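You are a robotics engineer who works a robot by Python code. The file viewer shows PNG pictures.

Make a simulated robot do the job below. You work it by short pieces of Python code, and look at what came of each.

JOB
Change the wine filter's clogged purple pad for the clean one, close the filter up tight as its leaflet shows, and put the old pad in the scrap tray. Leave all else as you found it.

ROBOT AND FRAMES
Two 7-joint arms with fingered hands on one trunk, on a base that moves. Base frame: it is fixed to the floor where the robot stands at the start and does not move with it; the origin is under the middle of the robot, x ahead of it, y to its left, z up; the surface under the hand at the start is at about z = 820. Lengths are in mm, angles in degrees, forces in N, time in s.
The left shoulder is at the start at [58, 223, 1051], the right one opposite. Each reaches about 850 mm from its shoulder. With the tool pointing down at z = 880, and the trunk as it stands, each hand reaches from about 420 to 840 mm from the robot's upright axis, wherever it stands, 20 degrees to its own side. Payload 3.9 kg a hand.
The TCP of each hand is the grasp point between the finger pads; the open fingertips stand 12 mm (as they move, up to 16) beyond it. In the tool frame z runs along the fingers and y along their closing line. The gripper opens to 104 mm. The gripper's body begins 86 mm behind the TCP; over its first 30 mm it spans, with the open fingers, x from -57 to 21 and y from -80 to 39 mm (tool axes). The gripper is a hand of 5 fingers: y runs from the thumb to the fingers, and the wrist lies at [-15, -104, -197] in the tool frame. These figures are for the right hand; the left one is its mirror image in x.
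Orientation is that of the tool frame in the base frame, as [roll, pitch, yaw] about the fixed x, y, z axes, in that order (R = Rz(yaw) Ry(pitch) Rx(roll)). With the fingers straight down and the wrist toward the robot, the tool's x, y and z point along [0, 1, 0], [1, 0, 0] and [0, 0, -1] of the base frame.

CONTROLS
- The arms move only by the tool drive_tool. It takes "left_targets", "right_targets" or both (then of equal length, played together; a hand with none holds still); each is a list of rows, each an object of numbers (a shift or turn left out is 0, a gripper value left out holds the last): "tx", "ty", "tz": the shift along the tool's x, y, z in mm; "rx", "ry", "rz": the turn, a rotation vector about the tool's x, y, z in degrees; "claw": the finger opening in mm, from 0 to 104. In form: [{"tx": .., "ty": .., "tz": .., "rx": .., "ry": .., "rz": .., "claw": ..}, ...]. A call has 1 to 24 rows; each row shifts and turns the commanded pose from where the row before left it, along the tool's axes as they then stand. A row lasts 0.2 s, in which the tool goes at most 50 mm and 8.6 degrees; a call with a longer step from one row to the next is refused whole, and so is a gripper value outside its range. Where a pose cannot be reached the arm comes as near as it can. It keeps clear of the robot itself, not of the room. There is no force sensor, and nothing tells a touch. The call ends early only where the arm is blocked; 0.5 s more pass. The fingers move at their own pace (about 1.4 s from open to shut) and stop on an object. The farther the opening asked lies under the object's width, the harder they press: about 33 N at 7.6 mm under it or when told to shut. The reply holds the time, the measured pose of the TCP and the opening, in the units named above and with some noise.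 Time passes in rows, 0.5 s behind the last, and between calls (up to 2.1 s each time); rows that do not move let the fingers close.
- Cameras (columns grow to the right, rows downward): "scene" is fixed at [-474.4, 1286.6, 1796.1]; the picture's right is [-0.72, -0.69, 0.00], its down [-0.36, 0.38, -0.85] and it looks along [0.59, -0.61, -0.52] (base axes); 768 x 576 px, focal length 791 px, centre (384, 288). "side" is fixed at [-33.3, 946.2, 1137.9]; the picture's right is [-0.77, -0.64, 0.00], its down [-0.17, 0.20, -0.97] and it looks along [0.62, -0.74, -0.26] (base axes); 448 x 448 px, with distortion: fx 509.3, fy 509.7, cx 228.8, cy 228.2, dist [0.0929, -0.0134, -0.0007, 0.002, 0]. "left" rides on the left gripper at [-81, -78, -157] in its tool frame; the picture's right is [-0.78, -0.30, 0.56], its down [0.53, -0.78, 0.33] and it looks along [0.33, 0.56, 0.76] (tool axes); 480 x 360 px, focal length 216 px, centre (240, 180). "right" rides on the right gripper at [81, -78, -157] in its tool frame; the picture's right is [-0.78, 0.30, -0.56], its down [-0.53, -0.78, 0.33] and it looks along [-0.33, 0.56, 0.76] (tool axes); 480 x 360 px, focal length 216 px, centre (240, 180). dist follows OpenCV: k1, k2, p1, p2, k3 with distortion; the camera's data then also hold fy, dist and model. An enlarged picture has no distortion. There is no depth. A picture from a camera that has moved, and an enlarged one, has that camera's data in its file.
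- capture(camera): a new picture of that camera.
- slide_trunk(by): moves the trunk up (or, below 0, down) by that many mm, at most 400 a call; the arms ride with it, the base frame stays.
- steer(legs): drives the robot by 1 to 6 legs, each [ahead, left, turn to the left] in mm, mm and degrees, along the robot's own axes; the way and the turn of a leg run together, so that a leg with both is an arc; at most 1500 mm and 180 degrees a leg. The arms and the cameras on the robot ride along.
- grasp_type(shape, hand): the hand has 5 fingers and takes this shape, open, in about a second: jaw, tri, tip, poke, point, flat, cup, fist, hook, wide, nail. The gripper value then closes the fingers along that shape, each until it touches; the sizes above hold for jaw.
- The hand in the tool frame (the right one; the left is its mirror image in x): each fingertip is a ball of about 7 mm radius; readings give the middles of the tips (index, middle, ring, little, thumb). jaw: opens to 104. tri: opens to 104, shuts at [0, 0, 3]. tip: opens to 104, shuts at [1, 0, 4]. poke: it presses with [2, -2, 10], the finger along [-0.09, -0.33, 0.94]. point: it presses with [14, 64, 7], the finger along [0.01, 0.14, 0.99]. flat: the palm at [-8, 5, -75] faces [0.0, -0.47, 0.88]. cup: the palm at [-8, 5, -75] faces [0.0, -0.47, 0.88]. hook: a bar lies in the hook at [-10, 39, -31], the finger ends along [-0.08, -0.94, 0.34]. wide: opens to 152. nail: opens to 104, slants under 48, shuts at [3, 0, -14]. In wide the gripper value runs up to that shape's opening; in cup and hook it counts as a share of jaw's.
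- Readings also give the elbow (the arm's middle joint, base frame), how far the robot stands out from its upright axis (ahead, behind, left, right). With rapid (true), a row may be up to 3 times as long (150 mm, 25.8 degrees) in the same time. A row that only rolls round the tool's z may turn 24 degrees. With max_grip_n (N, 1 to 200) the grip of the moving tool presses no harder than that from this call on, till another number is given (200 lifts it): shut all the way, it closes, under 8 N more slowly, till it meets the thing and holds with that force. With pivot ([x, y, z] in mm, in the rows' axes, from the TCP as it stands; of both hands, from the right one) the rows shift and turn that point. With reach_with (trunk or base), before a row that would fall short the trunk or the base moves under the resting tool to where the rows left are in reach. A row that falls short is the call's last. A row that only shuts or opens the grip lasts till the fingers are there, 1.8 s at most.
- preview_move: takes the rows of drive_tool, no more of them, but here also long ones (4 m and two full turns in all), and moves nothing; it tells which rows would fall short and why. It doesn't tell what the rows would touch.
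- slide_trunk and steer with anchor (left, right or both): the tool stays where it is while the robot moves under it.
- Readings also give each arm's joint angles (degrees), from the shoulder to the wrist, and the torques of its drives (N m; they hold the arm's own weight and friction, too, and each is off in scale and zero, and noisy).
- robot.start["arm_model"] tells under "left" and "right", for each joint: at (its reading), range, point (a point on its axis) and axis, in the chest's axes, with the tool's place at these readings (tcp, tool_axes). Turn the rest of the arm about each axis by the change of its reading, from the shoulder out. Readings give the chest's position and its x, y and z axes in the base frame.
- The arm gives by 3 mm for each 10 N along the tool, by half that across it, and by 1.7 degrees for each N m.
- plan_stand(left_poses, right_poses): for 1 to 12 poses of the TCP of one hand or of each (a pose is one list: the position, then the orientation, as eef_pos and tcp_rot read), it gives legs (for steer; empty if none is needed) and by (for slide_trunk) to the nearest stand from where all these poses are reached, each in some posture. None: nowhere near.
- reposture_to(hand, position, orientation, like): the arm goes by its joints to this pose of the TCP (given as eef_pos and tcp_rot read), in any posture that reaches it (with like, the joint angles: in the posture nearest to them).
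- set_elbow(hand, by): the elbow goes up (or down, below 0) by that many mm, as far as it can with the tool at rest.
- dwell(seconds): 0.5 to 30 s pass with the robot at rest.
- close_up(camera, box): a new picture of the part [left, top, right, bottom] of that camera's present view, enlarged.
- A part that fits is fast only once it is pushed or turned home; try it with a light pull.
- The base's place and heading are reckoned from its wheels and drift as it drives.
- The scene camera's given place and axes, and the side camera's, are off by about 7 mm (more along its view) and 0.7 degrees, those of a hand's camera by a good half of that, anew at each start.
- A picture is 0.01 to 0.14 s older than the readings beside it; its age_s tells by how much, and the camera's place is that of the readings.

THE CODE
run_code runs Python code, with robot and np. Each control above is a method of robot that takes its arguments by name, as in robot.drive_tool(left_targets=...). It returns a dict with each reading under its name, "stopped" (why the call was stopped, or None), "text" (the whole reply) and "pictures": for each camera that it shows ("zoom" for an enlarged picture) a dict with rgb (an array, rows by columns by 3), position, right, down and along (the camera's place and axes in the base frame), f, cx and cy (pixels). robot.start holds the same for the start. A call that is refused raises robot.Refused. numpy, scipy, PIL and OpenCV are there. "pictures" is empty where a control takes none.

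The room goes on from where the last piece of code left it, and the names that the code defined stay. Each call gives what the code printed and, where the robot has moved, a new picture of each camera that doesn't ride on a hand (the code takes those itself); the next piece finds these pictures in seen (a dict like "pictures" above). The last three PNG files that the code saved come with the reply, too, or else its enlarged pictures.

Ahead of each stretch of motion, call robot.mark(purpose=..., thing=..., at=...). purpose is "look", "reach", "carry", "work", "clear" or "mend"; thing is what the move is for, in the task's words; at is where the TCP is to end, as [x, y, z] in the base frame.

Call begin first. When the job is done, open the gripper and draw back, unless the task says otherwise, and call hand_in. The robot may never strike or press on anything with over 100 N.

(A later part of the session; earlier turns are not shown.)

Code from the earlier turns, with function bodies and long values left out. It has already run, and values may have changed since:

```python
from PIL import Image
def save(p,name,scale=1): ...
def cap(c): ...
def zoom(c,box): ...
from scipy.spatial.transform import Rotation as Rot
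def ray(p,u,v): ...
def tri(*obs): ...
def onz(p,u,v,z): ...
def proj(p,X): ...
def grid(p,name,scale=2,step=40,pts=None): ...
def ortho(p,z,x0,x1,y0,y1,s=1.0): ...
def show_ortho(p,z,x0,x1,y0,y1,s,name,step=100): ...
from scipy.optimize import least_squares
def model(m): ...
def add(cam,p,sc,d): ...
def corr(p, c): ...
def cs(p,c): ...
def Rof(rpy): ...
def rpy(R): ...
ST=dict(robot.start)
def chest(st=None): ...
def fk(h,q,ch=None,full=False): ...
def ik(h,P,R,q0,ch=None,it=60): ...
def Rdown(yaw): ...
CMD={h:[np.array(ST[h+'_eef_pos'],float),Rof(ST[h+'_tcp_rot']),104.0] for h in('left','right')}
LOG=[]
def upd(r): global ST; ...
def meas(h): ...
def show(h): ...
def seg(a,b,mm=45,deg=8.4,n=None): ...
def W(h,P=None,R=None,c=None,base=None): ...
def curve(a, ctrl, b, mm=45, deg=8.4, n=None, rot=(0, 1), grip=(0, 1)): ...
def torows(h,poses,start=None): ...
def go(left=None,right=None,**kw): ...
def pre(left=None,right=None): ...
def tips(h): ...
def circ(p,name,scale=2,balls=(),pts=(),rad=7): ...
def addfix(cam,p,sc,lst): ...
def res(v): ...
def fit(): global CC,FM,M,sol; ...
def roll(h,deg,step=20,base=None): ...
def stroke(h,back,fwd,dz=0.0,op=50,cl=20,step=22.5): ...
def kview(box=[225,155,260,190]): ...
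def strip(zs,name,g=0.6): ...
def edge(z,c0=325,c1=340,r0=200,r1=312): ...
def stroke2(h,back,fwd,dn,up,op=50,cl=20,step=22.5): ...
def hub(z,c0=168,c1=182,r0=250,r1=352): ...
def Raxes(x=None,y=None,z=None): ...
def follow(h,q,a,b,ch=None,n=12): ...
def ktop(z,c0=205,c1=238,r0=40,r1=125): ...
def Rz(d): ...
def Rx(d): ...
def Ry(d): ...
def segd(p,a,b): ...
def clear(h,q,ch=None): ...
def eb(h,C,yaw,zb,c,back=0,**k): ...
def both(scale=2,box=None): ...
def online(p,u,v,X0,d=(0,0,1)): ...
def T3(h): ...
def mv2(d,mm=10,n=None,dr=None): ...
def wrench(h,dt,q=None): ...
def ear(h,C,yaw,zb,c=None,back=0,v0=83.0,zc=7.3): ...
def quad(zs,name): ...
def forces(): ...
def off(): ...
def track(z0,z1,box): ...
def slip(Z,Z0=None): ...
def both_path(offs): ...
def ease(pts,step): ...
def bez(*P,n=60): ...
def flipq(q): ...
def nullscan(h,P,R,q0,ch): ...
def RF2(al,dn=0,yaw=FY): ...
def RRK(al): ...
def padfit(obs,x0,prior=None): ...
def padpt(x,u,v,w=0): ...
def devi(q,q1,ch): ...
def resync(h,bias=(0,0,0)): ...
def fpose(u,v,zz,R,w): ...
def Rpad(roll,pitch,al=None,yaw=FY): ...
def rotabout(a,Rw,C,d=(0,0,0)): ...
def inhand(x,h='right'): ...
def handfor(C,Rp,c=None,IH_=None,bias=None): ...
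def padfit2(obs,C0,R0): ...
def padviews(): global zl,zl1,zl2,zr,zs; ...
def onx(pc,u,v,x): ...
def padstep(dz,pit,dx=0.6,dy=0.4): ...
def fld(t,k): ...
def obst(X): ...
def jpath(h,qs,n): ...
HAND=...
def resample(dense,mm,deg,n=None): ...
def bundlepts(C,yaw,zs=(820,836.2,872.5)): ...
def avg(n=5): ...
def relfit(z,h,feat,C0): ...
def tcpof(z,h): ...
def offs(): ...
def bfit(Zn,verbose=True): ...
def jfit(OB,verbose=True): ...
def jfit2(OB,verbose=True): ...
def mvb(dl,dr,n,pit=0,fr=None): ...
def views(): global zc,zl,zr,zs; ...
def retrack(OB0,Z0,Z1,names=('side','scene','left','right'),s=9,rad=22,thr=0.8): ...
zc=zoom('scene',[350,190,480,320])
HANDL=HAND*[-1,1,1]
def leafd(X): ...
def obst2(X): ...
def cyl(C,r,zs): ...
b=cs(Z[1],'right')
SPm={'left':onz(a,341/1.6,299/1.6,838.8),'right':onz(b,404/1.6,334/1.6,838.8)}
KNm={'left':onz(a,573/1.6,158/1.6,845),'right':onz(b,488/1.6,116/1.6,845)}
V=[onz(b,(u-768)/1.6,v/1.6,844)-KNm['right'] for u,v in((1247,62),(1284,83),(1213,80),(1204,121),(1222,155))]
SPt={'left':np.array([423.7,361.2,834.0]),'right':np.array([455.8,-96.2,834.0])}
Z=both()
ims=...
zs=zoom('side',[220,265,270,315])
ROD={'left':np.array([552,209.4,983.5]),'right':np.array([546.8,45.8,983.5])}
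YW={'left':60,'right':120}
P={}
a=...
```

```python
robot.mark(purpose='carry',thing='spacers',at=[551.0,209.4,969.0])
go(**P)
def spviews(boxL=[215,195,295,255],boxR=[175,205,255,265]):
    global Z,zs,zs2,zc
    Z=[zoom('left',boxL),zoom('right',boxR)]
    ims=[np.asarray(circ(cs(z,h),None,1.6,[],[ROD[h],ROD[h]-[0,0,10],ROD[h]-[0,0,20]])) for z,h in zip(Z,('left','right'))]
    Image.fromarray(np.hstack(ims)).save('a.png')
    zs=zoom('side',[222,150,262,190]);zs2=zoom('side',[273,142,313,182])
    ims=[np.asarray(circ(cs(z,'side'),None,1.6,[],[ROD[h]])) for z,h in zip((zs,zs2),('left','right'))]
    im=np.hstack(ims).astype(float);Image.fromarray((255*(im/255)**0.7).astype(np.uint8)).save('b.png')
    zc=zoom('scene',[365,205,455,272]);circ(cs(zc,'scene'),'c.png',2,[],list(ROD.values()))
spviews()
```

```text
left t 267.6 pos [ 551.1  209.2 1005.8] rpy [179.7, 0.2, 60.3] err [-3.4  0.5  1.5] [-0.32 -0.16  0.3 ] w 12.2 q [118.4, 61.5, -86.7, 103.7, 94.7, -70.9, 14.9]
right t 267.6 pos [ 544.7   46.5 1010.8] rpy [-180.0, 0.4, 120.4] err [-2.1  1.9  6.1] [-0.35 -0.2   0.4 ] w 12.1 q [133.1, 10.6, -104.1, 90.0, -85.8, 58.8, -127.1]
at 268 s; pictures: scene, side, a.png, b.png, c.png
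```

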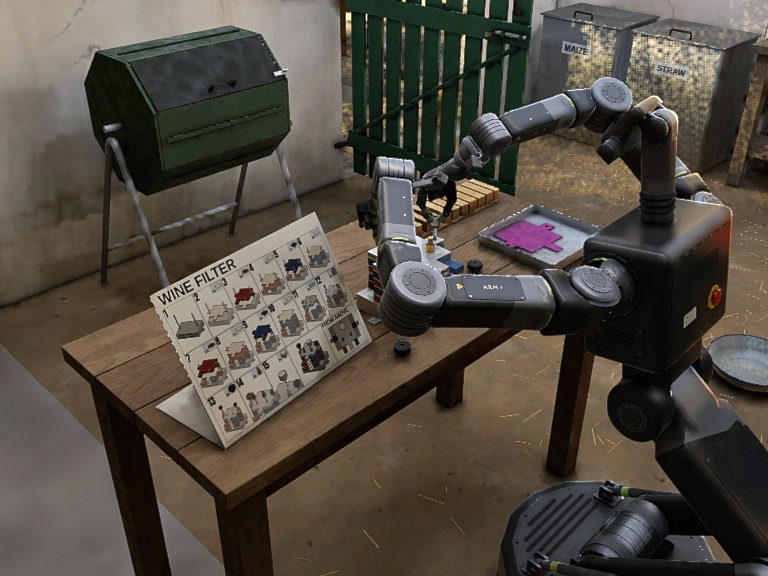

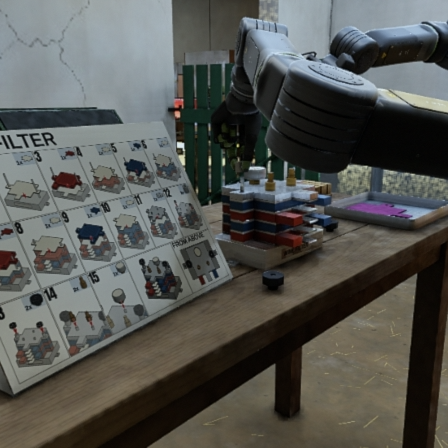

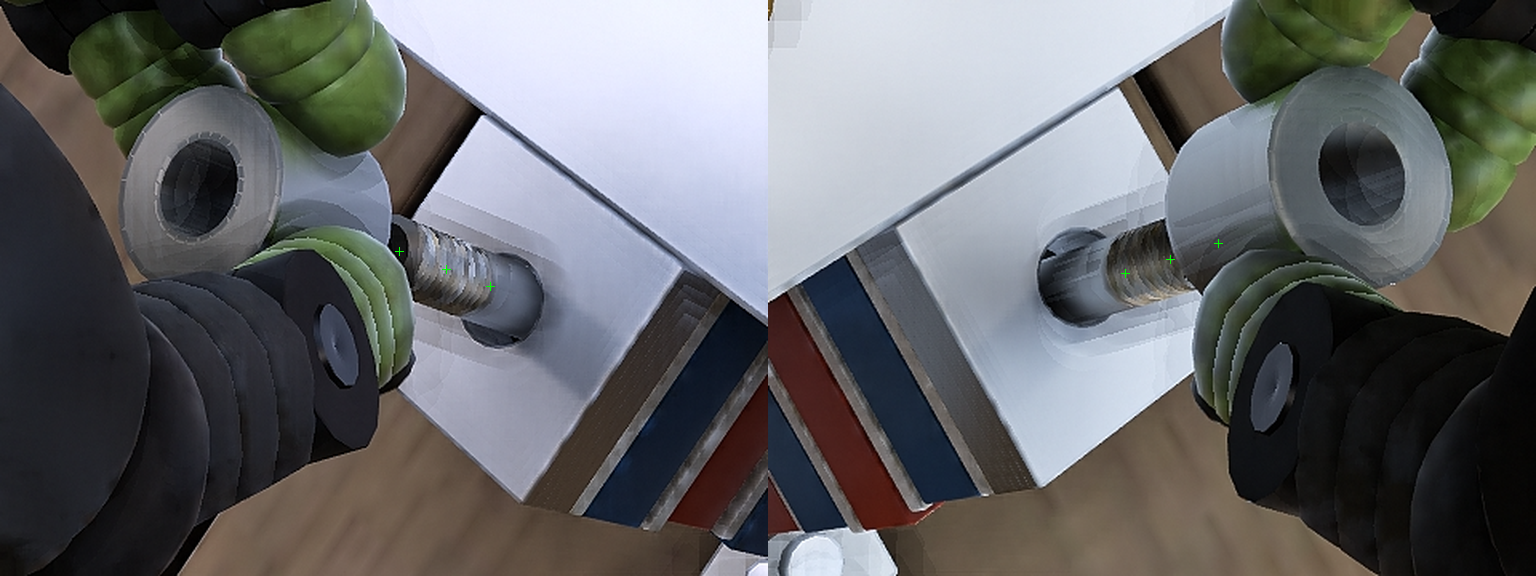

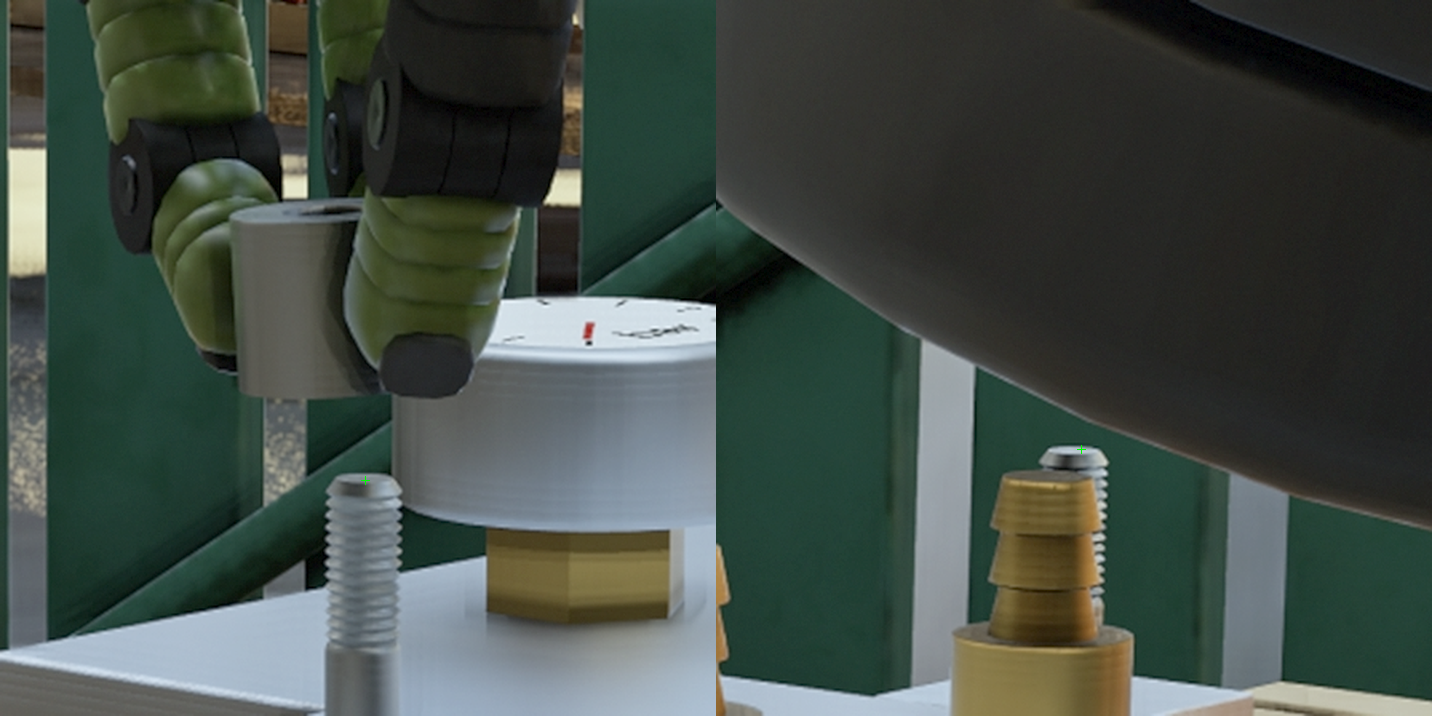

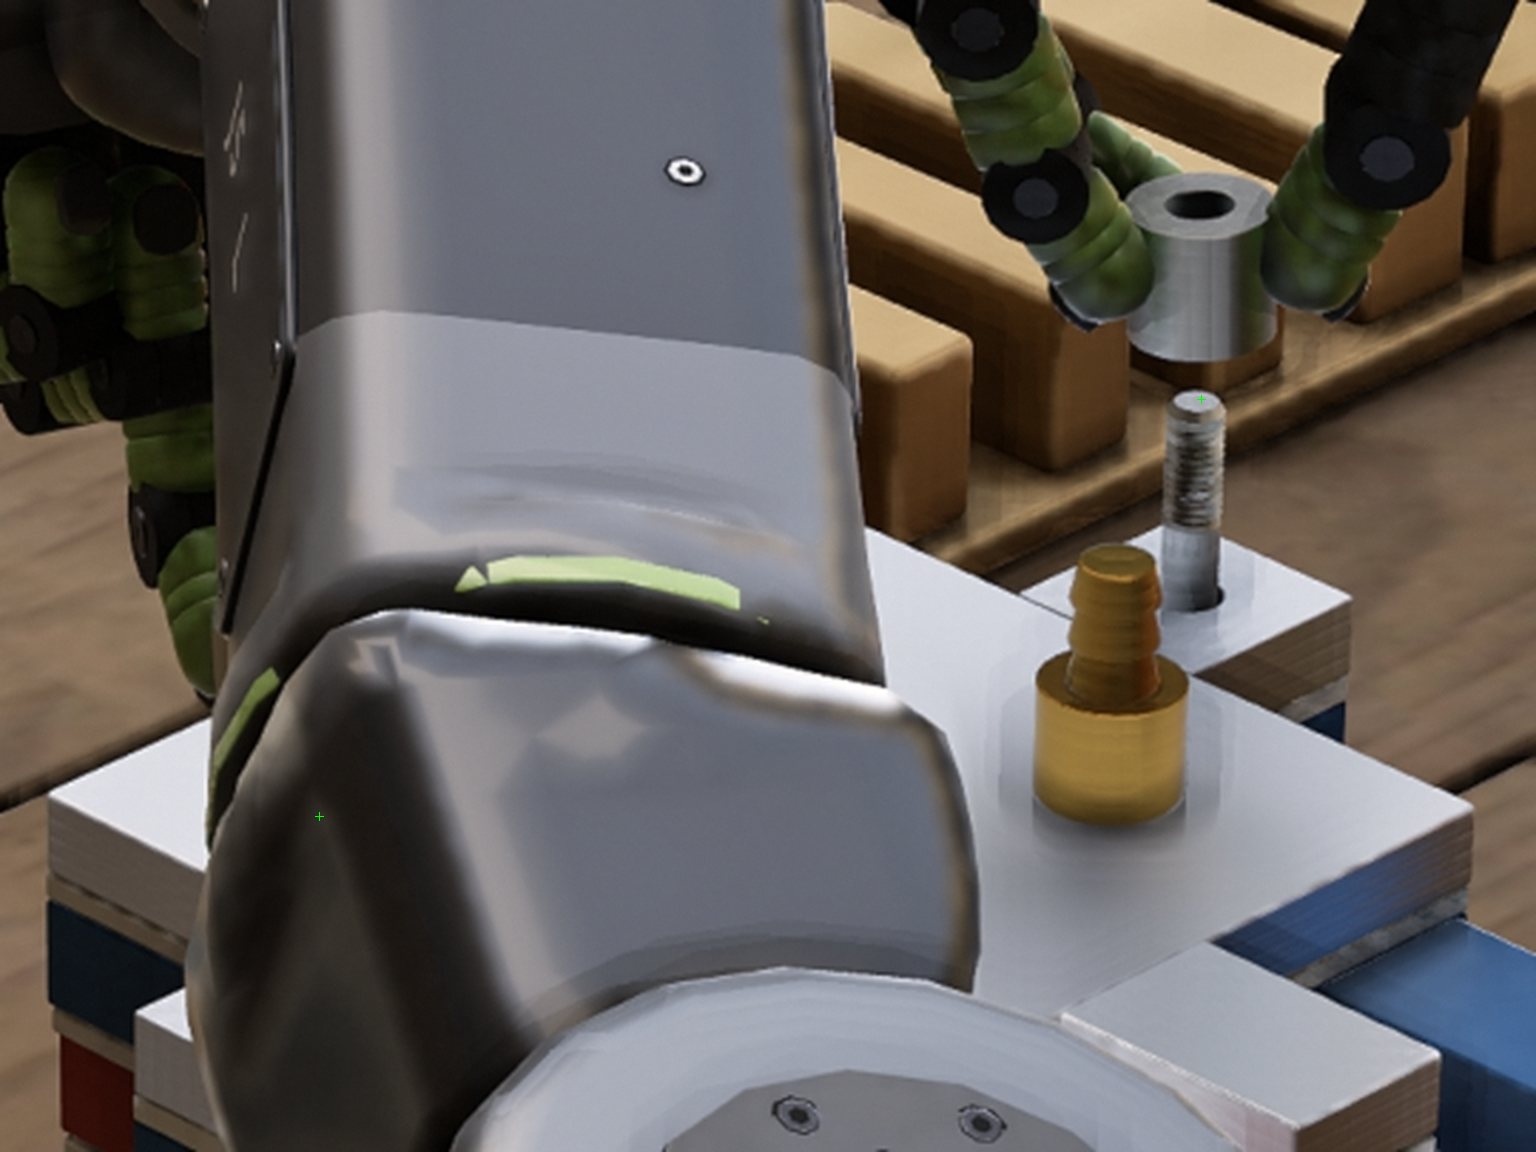

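```python
def cylfit(obs,rod,x0,R=9.7,Hh=18.0):
    def f(x):
        ax=np.array([x[3],x[4],1.0]);ax/=np.linalg.norm(ax);B=x[:3];r=[]
        for i,(p,sc,d) in enumerate(obs):
            sh=x[5+2*i:7+2*i];dist=np.linalg.norm(B-p['position']);k=p['f']/dist
            def ry(uv): return ray(p,uv[0]/sc+sh[0]*k,uv[1]/sc+sh[1]*k)
            def ld(o,dd,P,a): n=np.cross(dd,a);return abs((P-o)@n)/np.linalg.norm(n)
            for key,hh in(('top',Hh),('bot',0)):
                for uv in d.get(key,[]):
                    o,dd=ry(uv);C=B+ax*hh;e1=np.cross(ax,[1,0,0]);e1/=np.linalg.norm(e1);e2=np.cross(ax,e1)
                    t=np.linspace(0,2*np.pi,720)[:,None];X=C+R*(np.cos(t)*e1+np.sin(t)*e2)-o
                    Xp=o+dd*((C-o)@ax)/(dd@ax)
                    r.append(np.sign(np.linalg.norm(Xp-C)-R)*np.linalg.norm(np.cross(X,dd),axis=1).min())
            for key,P in(('tc',B+ax*Hh),('rc',rod)):
                for uv in d.get(key,[]): r+=list((proj(p,P)-np.array(uv)/sc)/k-sh)
            for uv in d.get('sil',[]): o,dd=ry(uv);r.append(ld(o,dd,B,ax)-R)
            for uv in d.get('rod',[]): o,dd=ry(uv);r.append(ld(o,dd,rod,np.array([0,0,1.]))-4.0)
            r+=list(sh*0.15)
        r+=list(x[3:5]*3)
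        return np.array(r)
    s=least_squares(f,np.r_[x0,0,0,np.zeros(2*len(obs))],diff_step=None,x_scale=np.r_[1,1,1,.05,.05,np.ones(2*len(obs))]);x=s.x
    print('rms',np.std(s.fun).round(2),'bottom-rod',x[:3]-rod,'tilt deg',np.degrees(x[3:5]),'sh',x[5:]);return x
xl=cylfit([(cs(Z[0],'left'),1.6,dict(tc=[(199,188)],top=[(120,205),(150,120),(215,85),(270,115),(283,175),(262,240),(150,277)],bot=[(372,160),(385,185),(391,215),(388,240)],rod=[(410,217),(500,250),(430,307),(480,322)])),
           (cs(zs,'side'),1.6,dict(tc=[(322,210)],sil=[(230,225),(240,388)],bot=[(300,398),(260,396)],rod=[(325,680),(398,680),(327,490),(402,490)],rc=[(364,480)]))],ROD['left'],[554,211,993])
xr=cylfit([(cs(Z[1],'right'),1.6,dict(tc=[(595,175)],top=[(500,170),(532,85),(582,65),(657,110),(684,195),(657,275),(522,240)],bot=[(398,215),(407,160),(432,125),(412,270)],rod=[(392,219),(292,251),(412,297),(322,323)])),
           (cs(zc,'scene'),2,dict(tc=[(1200,204)],sil=[(1128,325),(1278,320)],bot=[(1203,361),(1160,355),(1250,353)],top=[(1200,172),(1200,238)],rod=[(1162,570),(1220,570),(1167,420),(1226,420)],rc=[(1196,401)]))],ROD['right'],[546,46,995])
```

```text
rms 0.13 bottom-rod [2.8  1.76 9.81] tilt deg [3.5 0.6] sh [1.28 0.34 0.18 0.03]
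rms 0.15 bottom-rod [-1.93  1.86 12.14] tilt deg [1.77 0.73] sh [ 0.25  0.14  0.64 -0.29]
at 268 s; pictures: none, as the robot has not moved
```

```python
def center(h,x,gap,n=2,gain=1.0):
    bias=meas(h)[0]-CMD[h][0]
    Rw=Rot.from_rotvec(np.array([x[4],-x[3],0])*gain).as_matrix()
    t=rotabout(CMD[h],Rw,x[:3]-bias,ROD[h]+[0,0,gap]-x[:3])
    return seg(CMD[h],t,n=n)
go(left=center('left',xl,3.0),right=center('right',xr,3.0))
spviews()
```

```text
left t 269.1 pos [547.6 206.2 998.5] rpy [177.1, -2.0, 60.4] err [-3.34 -0.61  1.28] [-0.31 -0.01  0.34] w 12.1 q [117.6, 63.5, -86.9, 108.1, 90.8, -68.0, 17.0]
right t 269.1 pos [546.9  44.5 999.8] rpy [178.4, 0.2, 120.4] err [-1.36  1.95  4.27] [-0.1   0.29  0.4 ] w 10.8 q [132.6, 11.4, -105.3, 92.5, -89.2, 56.5, -124.3]
at 269 s; pictures: scene, side, a.png, b.png, c.png
```

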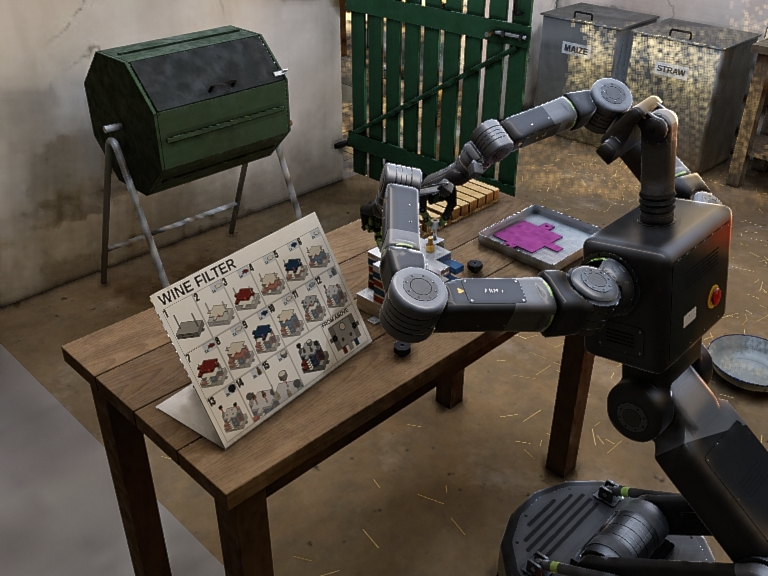

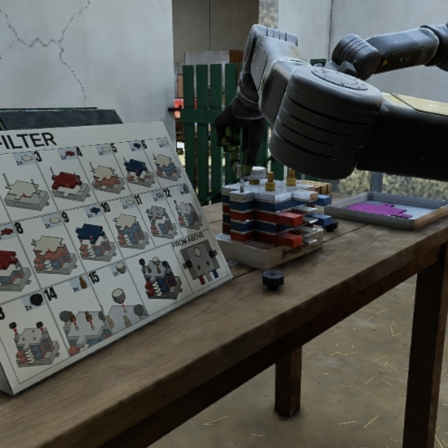

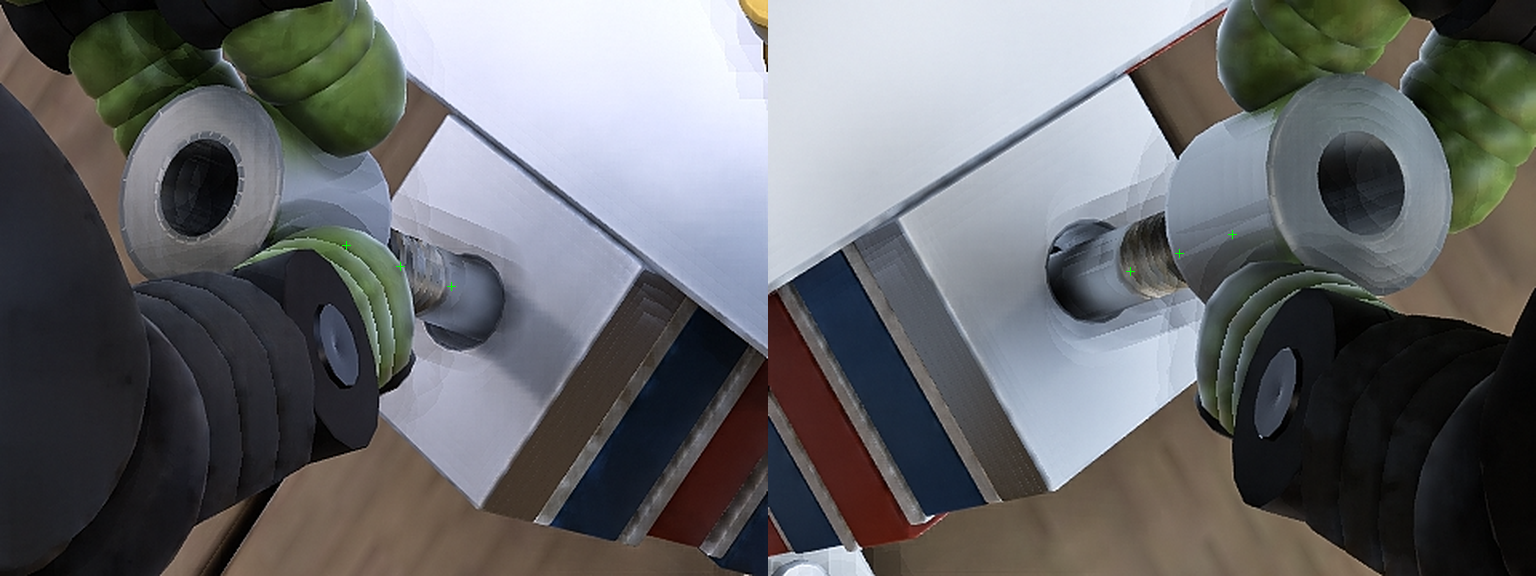

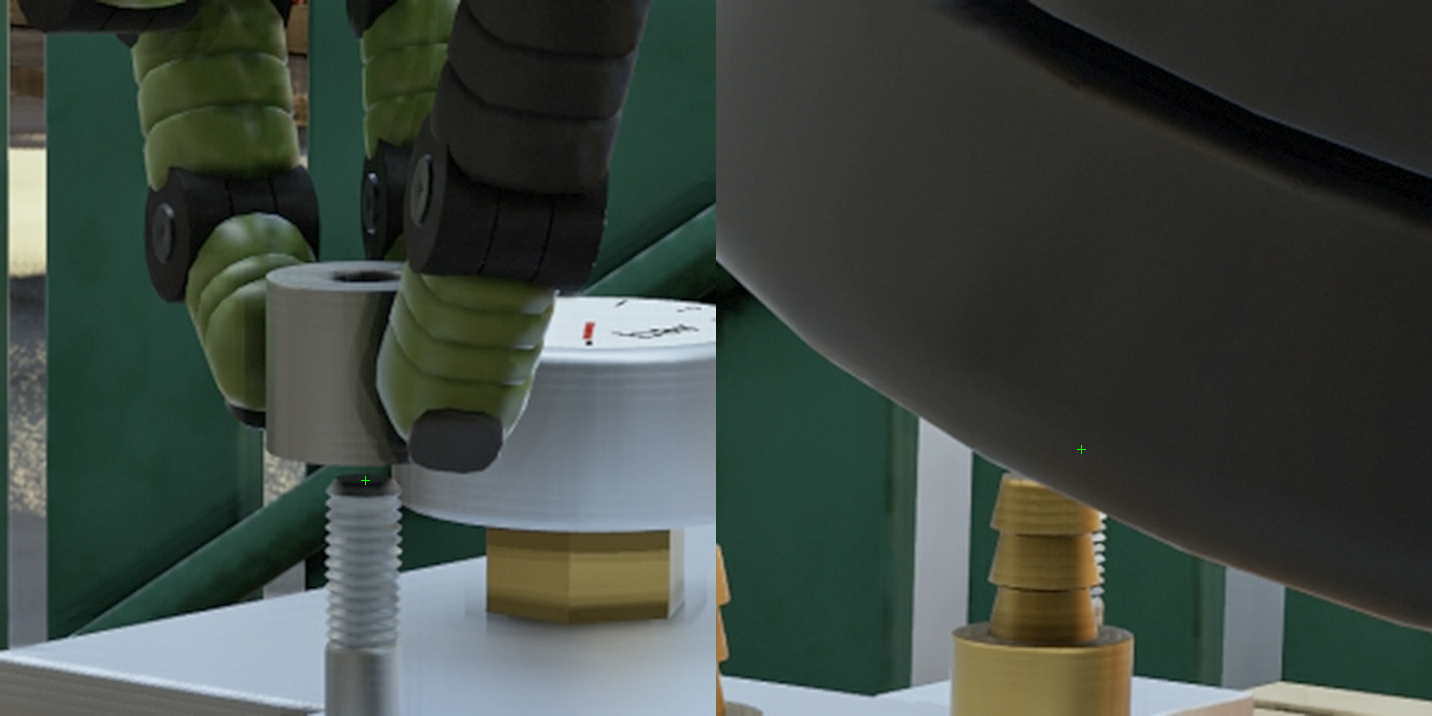

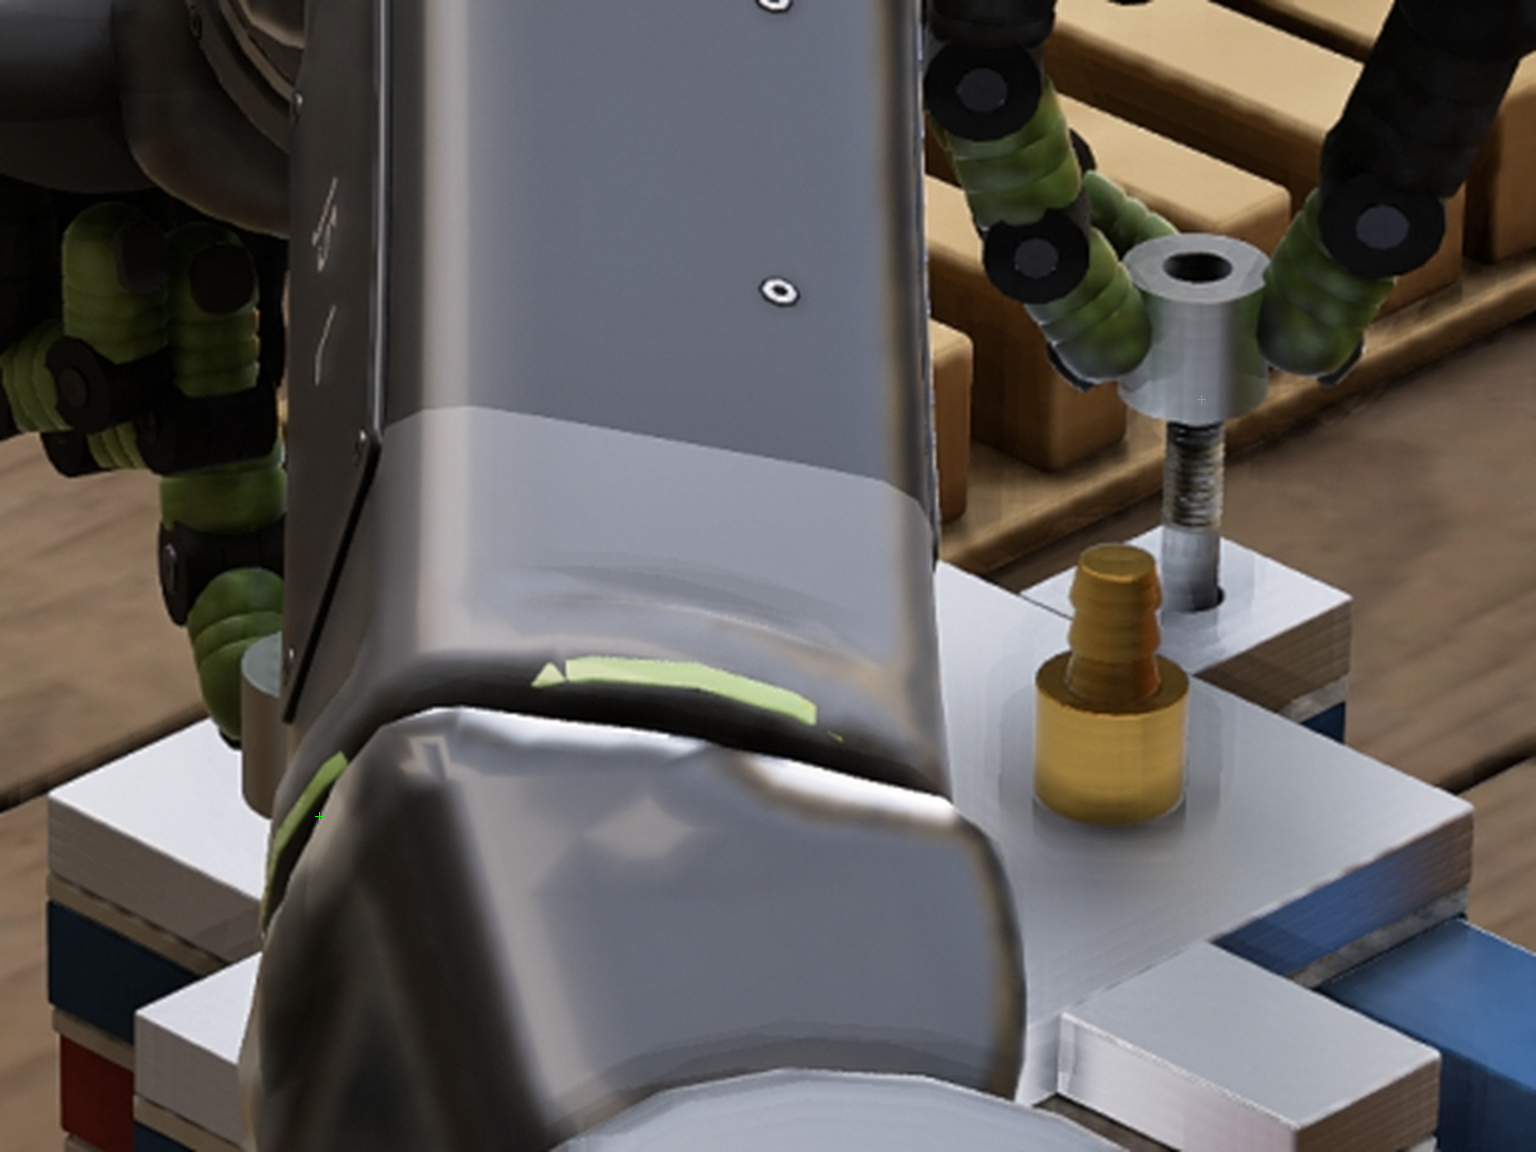

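```python
xl=cylfit([(cs(Z[0],'left'),1.6,dict(tc=[(199,187)],top=[(120,205),(150,120),(215,85),(270,115),(283,175),(262,240),(150,277)],bot=[(372,160),(385,185),(391,215)],rod=[(400,231),(470,255),(425,318),(440,325)])),
           (cs(zs,'side'),1.6,dict(tc=[(365,277)],sil=[(267,282),(266,448)],bot=[(350,465),(300,461)],rod=[(325,680),(398,680),(327,490),(402,490)],rc=[(364,480)]))],ROD['left'],[552,209,986])
xr=cylfit([(cs(Z[1],'right'),1.6,dict(tc=[(594,183)],top=[(498,175),(530,92),(580,72),(655,116),(683,200),(657,282),(522,248)],bot=[(399,205),(410,160),(437,128),(415,280)],rod=[(392,214),(312,242),(402,293),(330,317)])),
           (cs(zc,'scene'),2,dict(tc=[(1197,266)],sil=[(1119,390),(1268,388)],bot=[(1193,424),(1150,418),(1240,416)],top=[(1197,233),(1197,302)],rod=[(1162,570),(1220,570),(1167,440),(1225,440)],rc=[(1196,401)]))],ROD['right'],[546,46,986])
```

```text
rms 0.12 bottom-rod [ 0.65 -0.27  3.  ] tilt deg [-0.22 -0.35] sh [1.92 0.43 0.17 0.01]
rms 0.16 bottom-rod [ 1.37 -0.65  1.02] tilt deg [-0.35  0.29] sh [-0.41  0.79  0.61 -0.24]
at 269 s; pictures: none, as the robot has not moved
```

```python
m0={h:meas(h)[0] for h in CMD}
P={'left':[W('left',CMD['left'][0]+[-0.6,0.2,-d]) for d in(1.5,4,7,11)],'right':[W('right',CMD['right'][0]+[-1.2,0.6,-d]) for d in(0,2,5,9)]}
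go(**P)
print({h:(meas(h)[0]-m0[h]).round(1) for h in CMD})
spviews()
```

```text
left t 270.3 pos [547.1 206.4 988.7] rpy [177.3, -2.0, 60.3] err [-3.24 -0.61  2.48] [-0.21  0.16  0.25] w 11.6 q [116.4, 64.1, -87.2, 109.3, 89.7, -66.9, 17.4]
right t 270.3 pos [547.2  44.2 989.8] rpy [178.4, 0.2, 120.4] err [0.14 1.05 3.27] [-0.1   0.29  0.4 ] w 10.9 q [132.0, 11.3, -106.0, 93.4, -90.6, 55.8, -122.9]
{'left': array([-0.5,  0.2, -9.8]), 'right': array([  0.3,  -0.3, -10. ])}
at 270 s; pictures: scene, side, a.png, b.png, c.png
```

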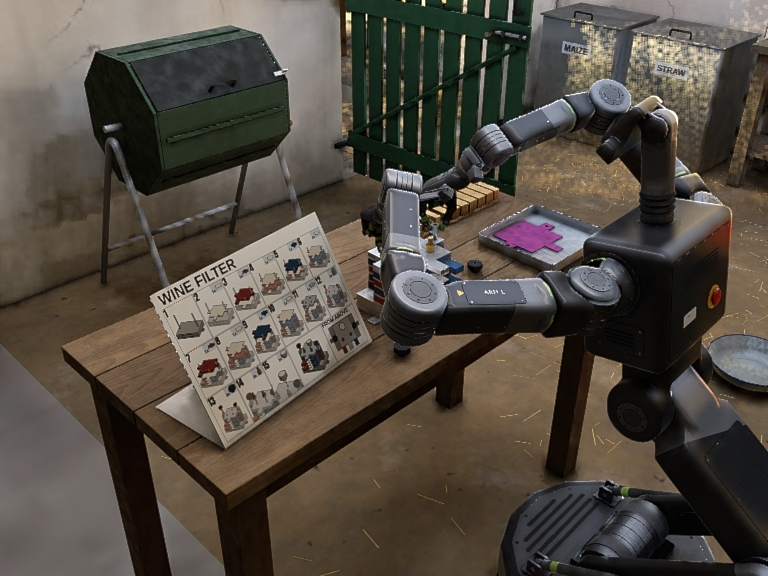

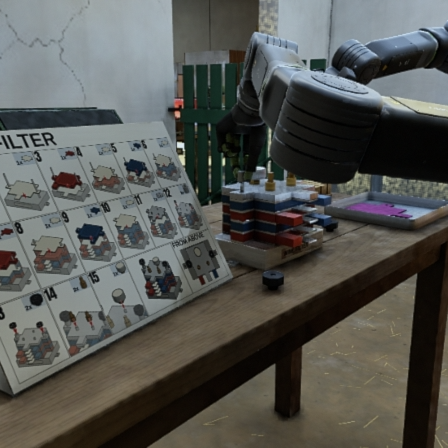

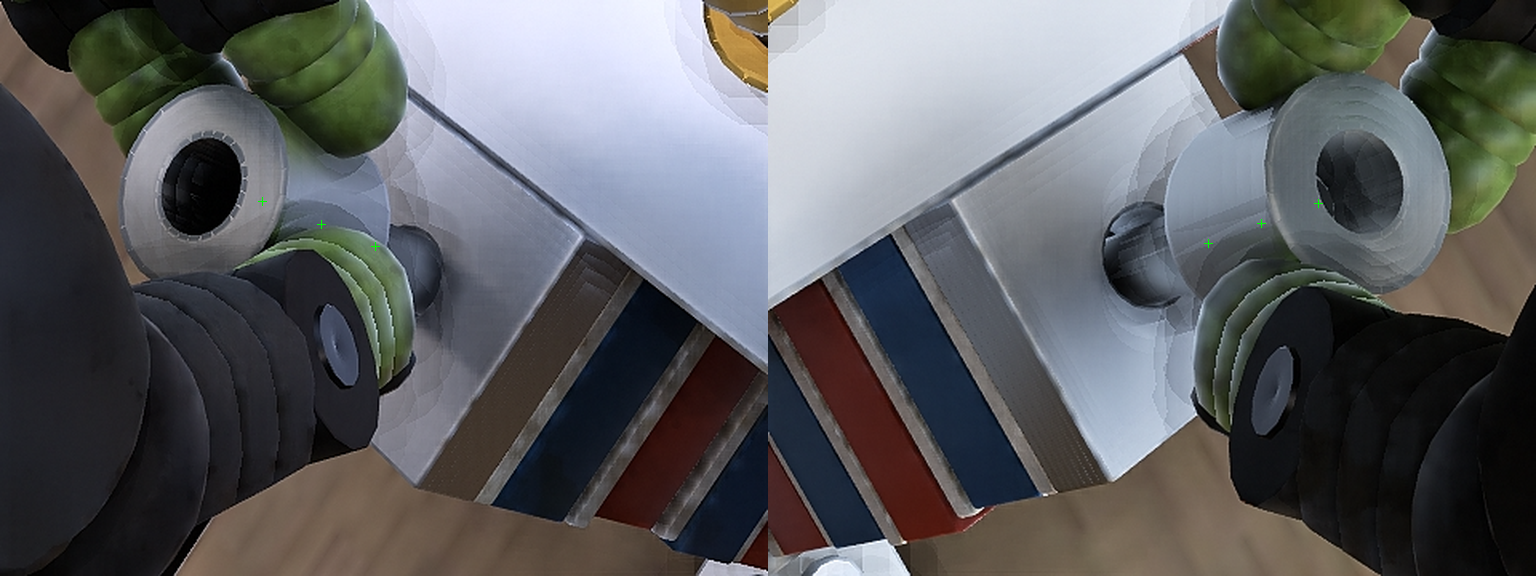

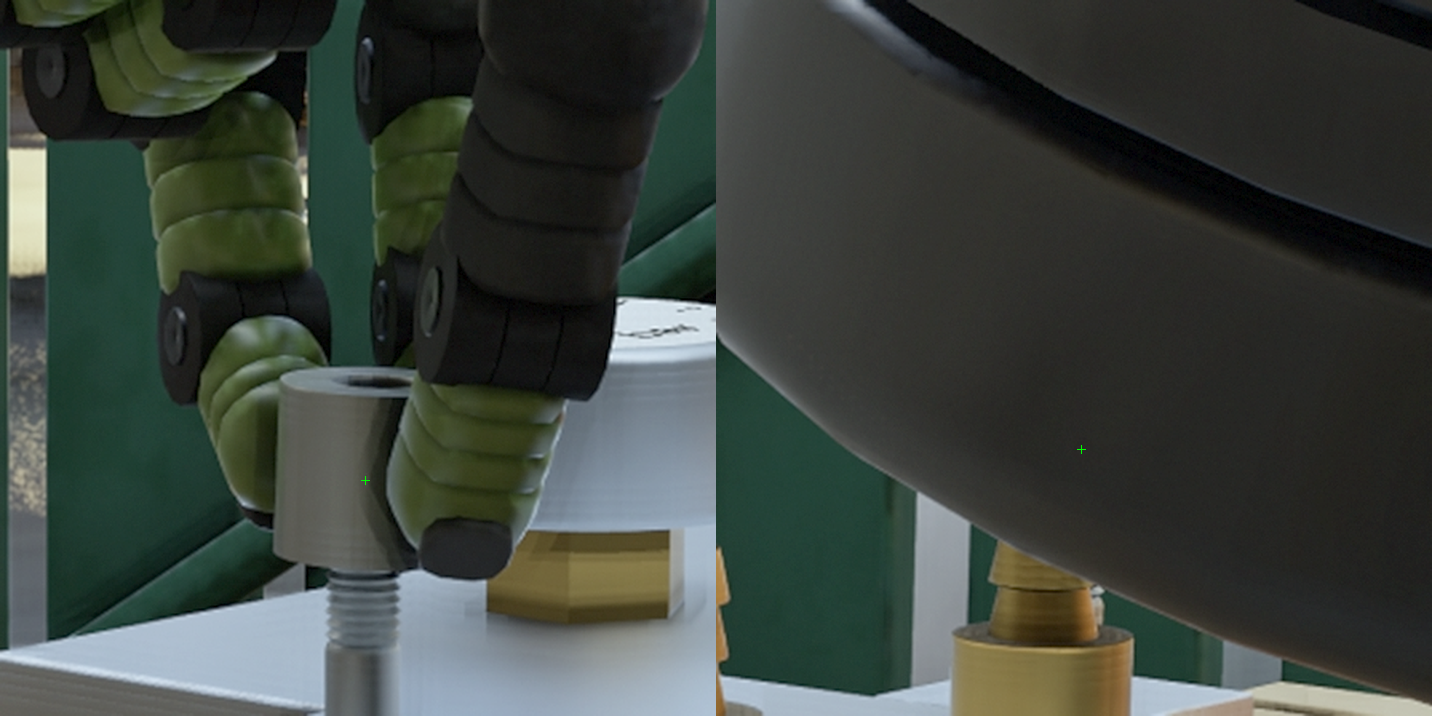

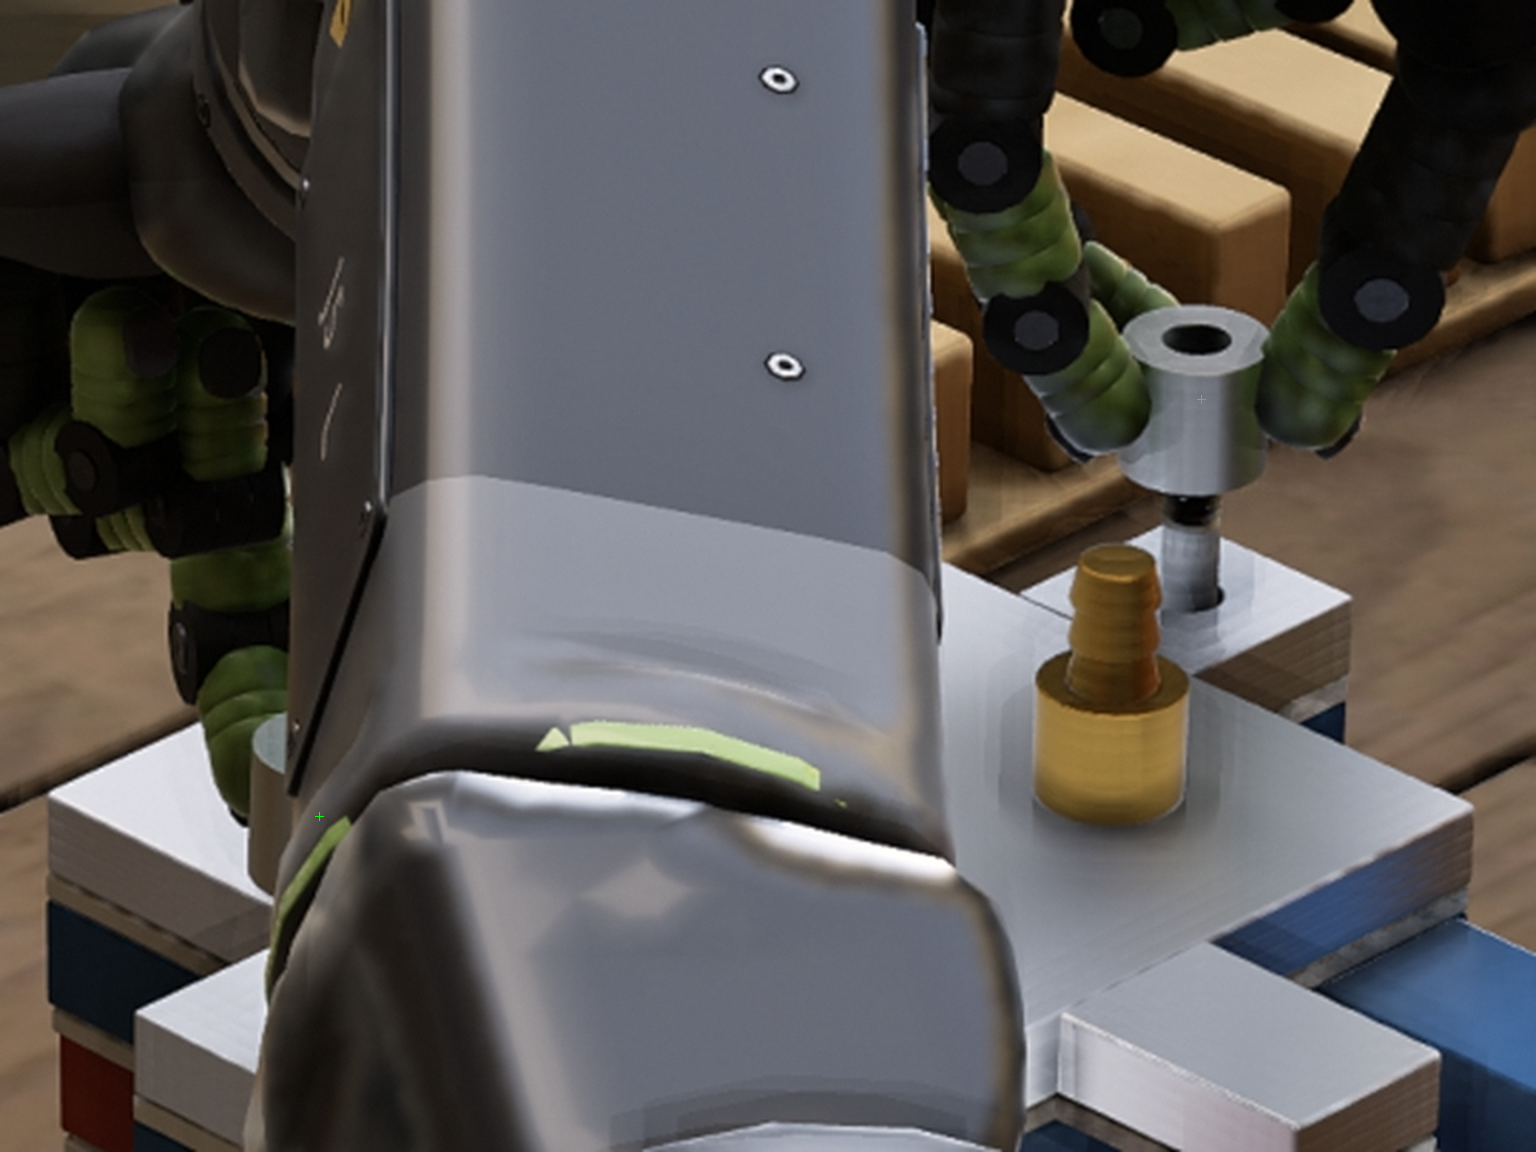

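```python
m0={h:meas(h)[0] for h in CMD}
P={'left':[W('left',CMD['left'][0]+[0.5,0.5,-d]) for d in(6,12,16.5,18.5)],'right':[W('right',CMD['right'][0]+[-0.4,0.2,-d]) for d in(6,12,16.5,18.5)]}
go(**P)
print({h:(meas(h)[0]-m0[h]).round(1) for h in CMD})
zs=zoom('side',[222,162,262,202]);zc=zoom('scene',[410,215,455,260])
save(zs,'a.png',1.6);save(zc,'b.png',1.2)
```

```text
left t 271.7 pos [548.  206.6 969.4] rpy [177.2, -2.0, 60.3] err [-2.84 -0.91  1.68] [-0.26  0.08  0.24] w 11.5 q [114.2, 65.0, -87.8, 110.5, 87.8, -64.7, 17.9]
right t 271.7 pos [545.9  45.2 973.6] rpy [178.3, 0.4, 120.4] err [-0.76  1.85  5.57] [-0.22  0.1   0.4 ] w 10.9 q [130.8, 11.3, -107.1, 94.7, -93.2, 54.5, -120.7]
{'left': array([  0.9,   0.2, -19.3]), 'right': array([ -1.3,   1. , -16.2])}
at 272 s; pictures: scene, side, a.png, b.png
```

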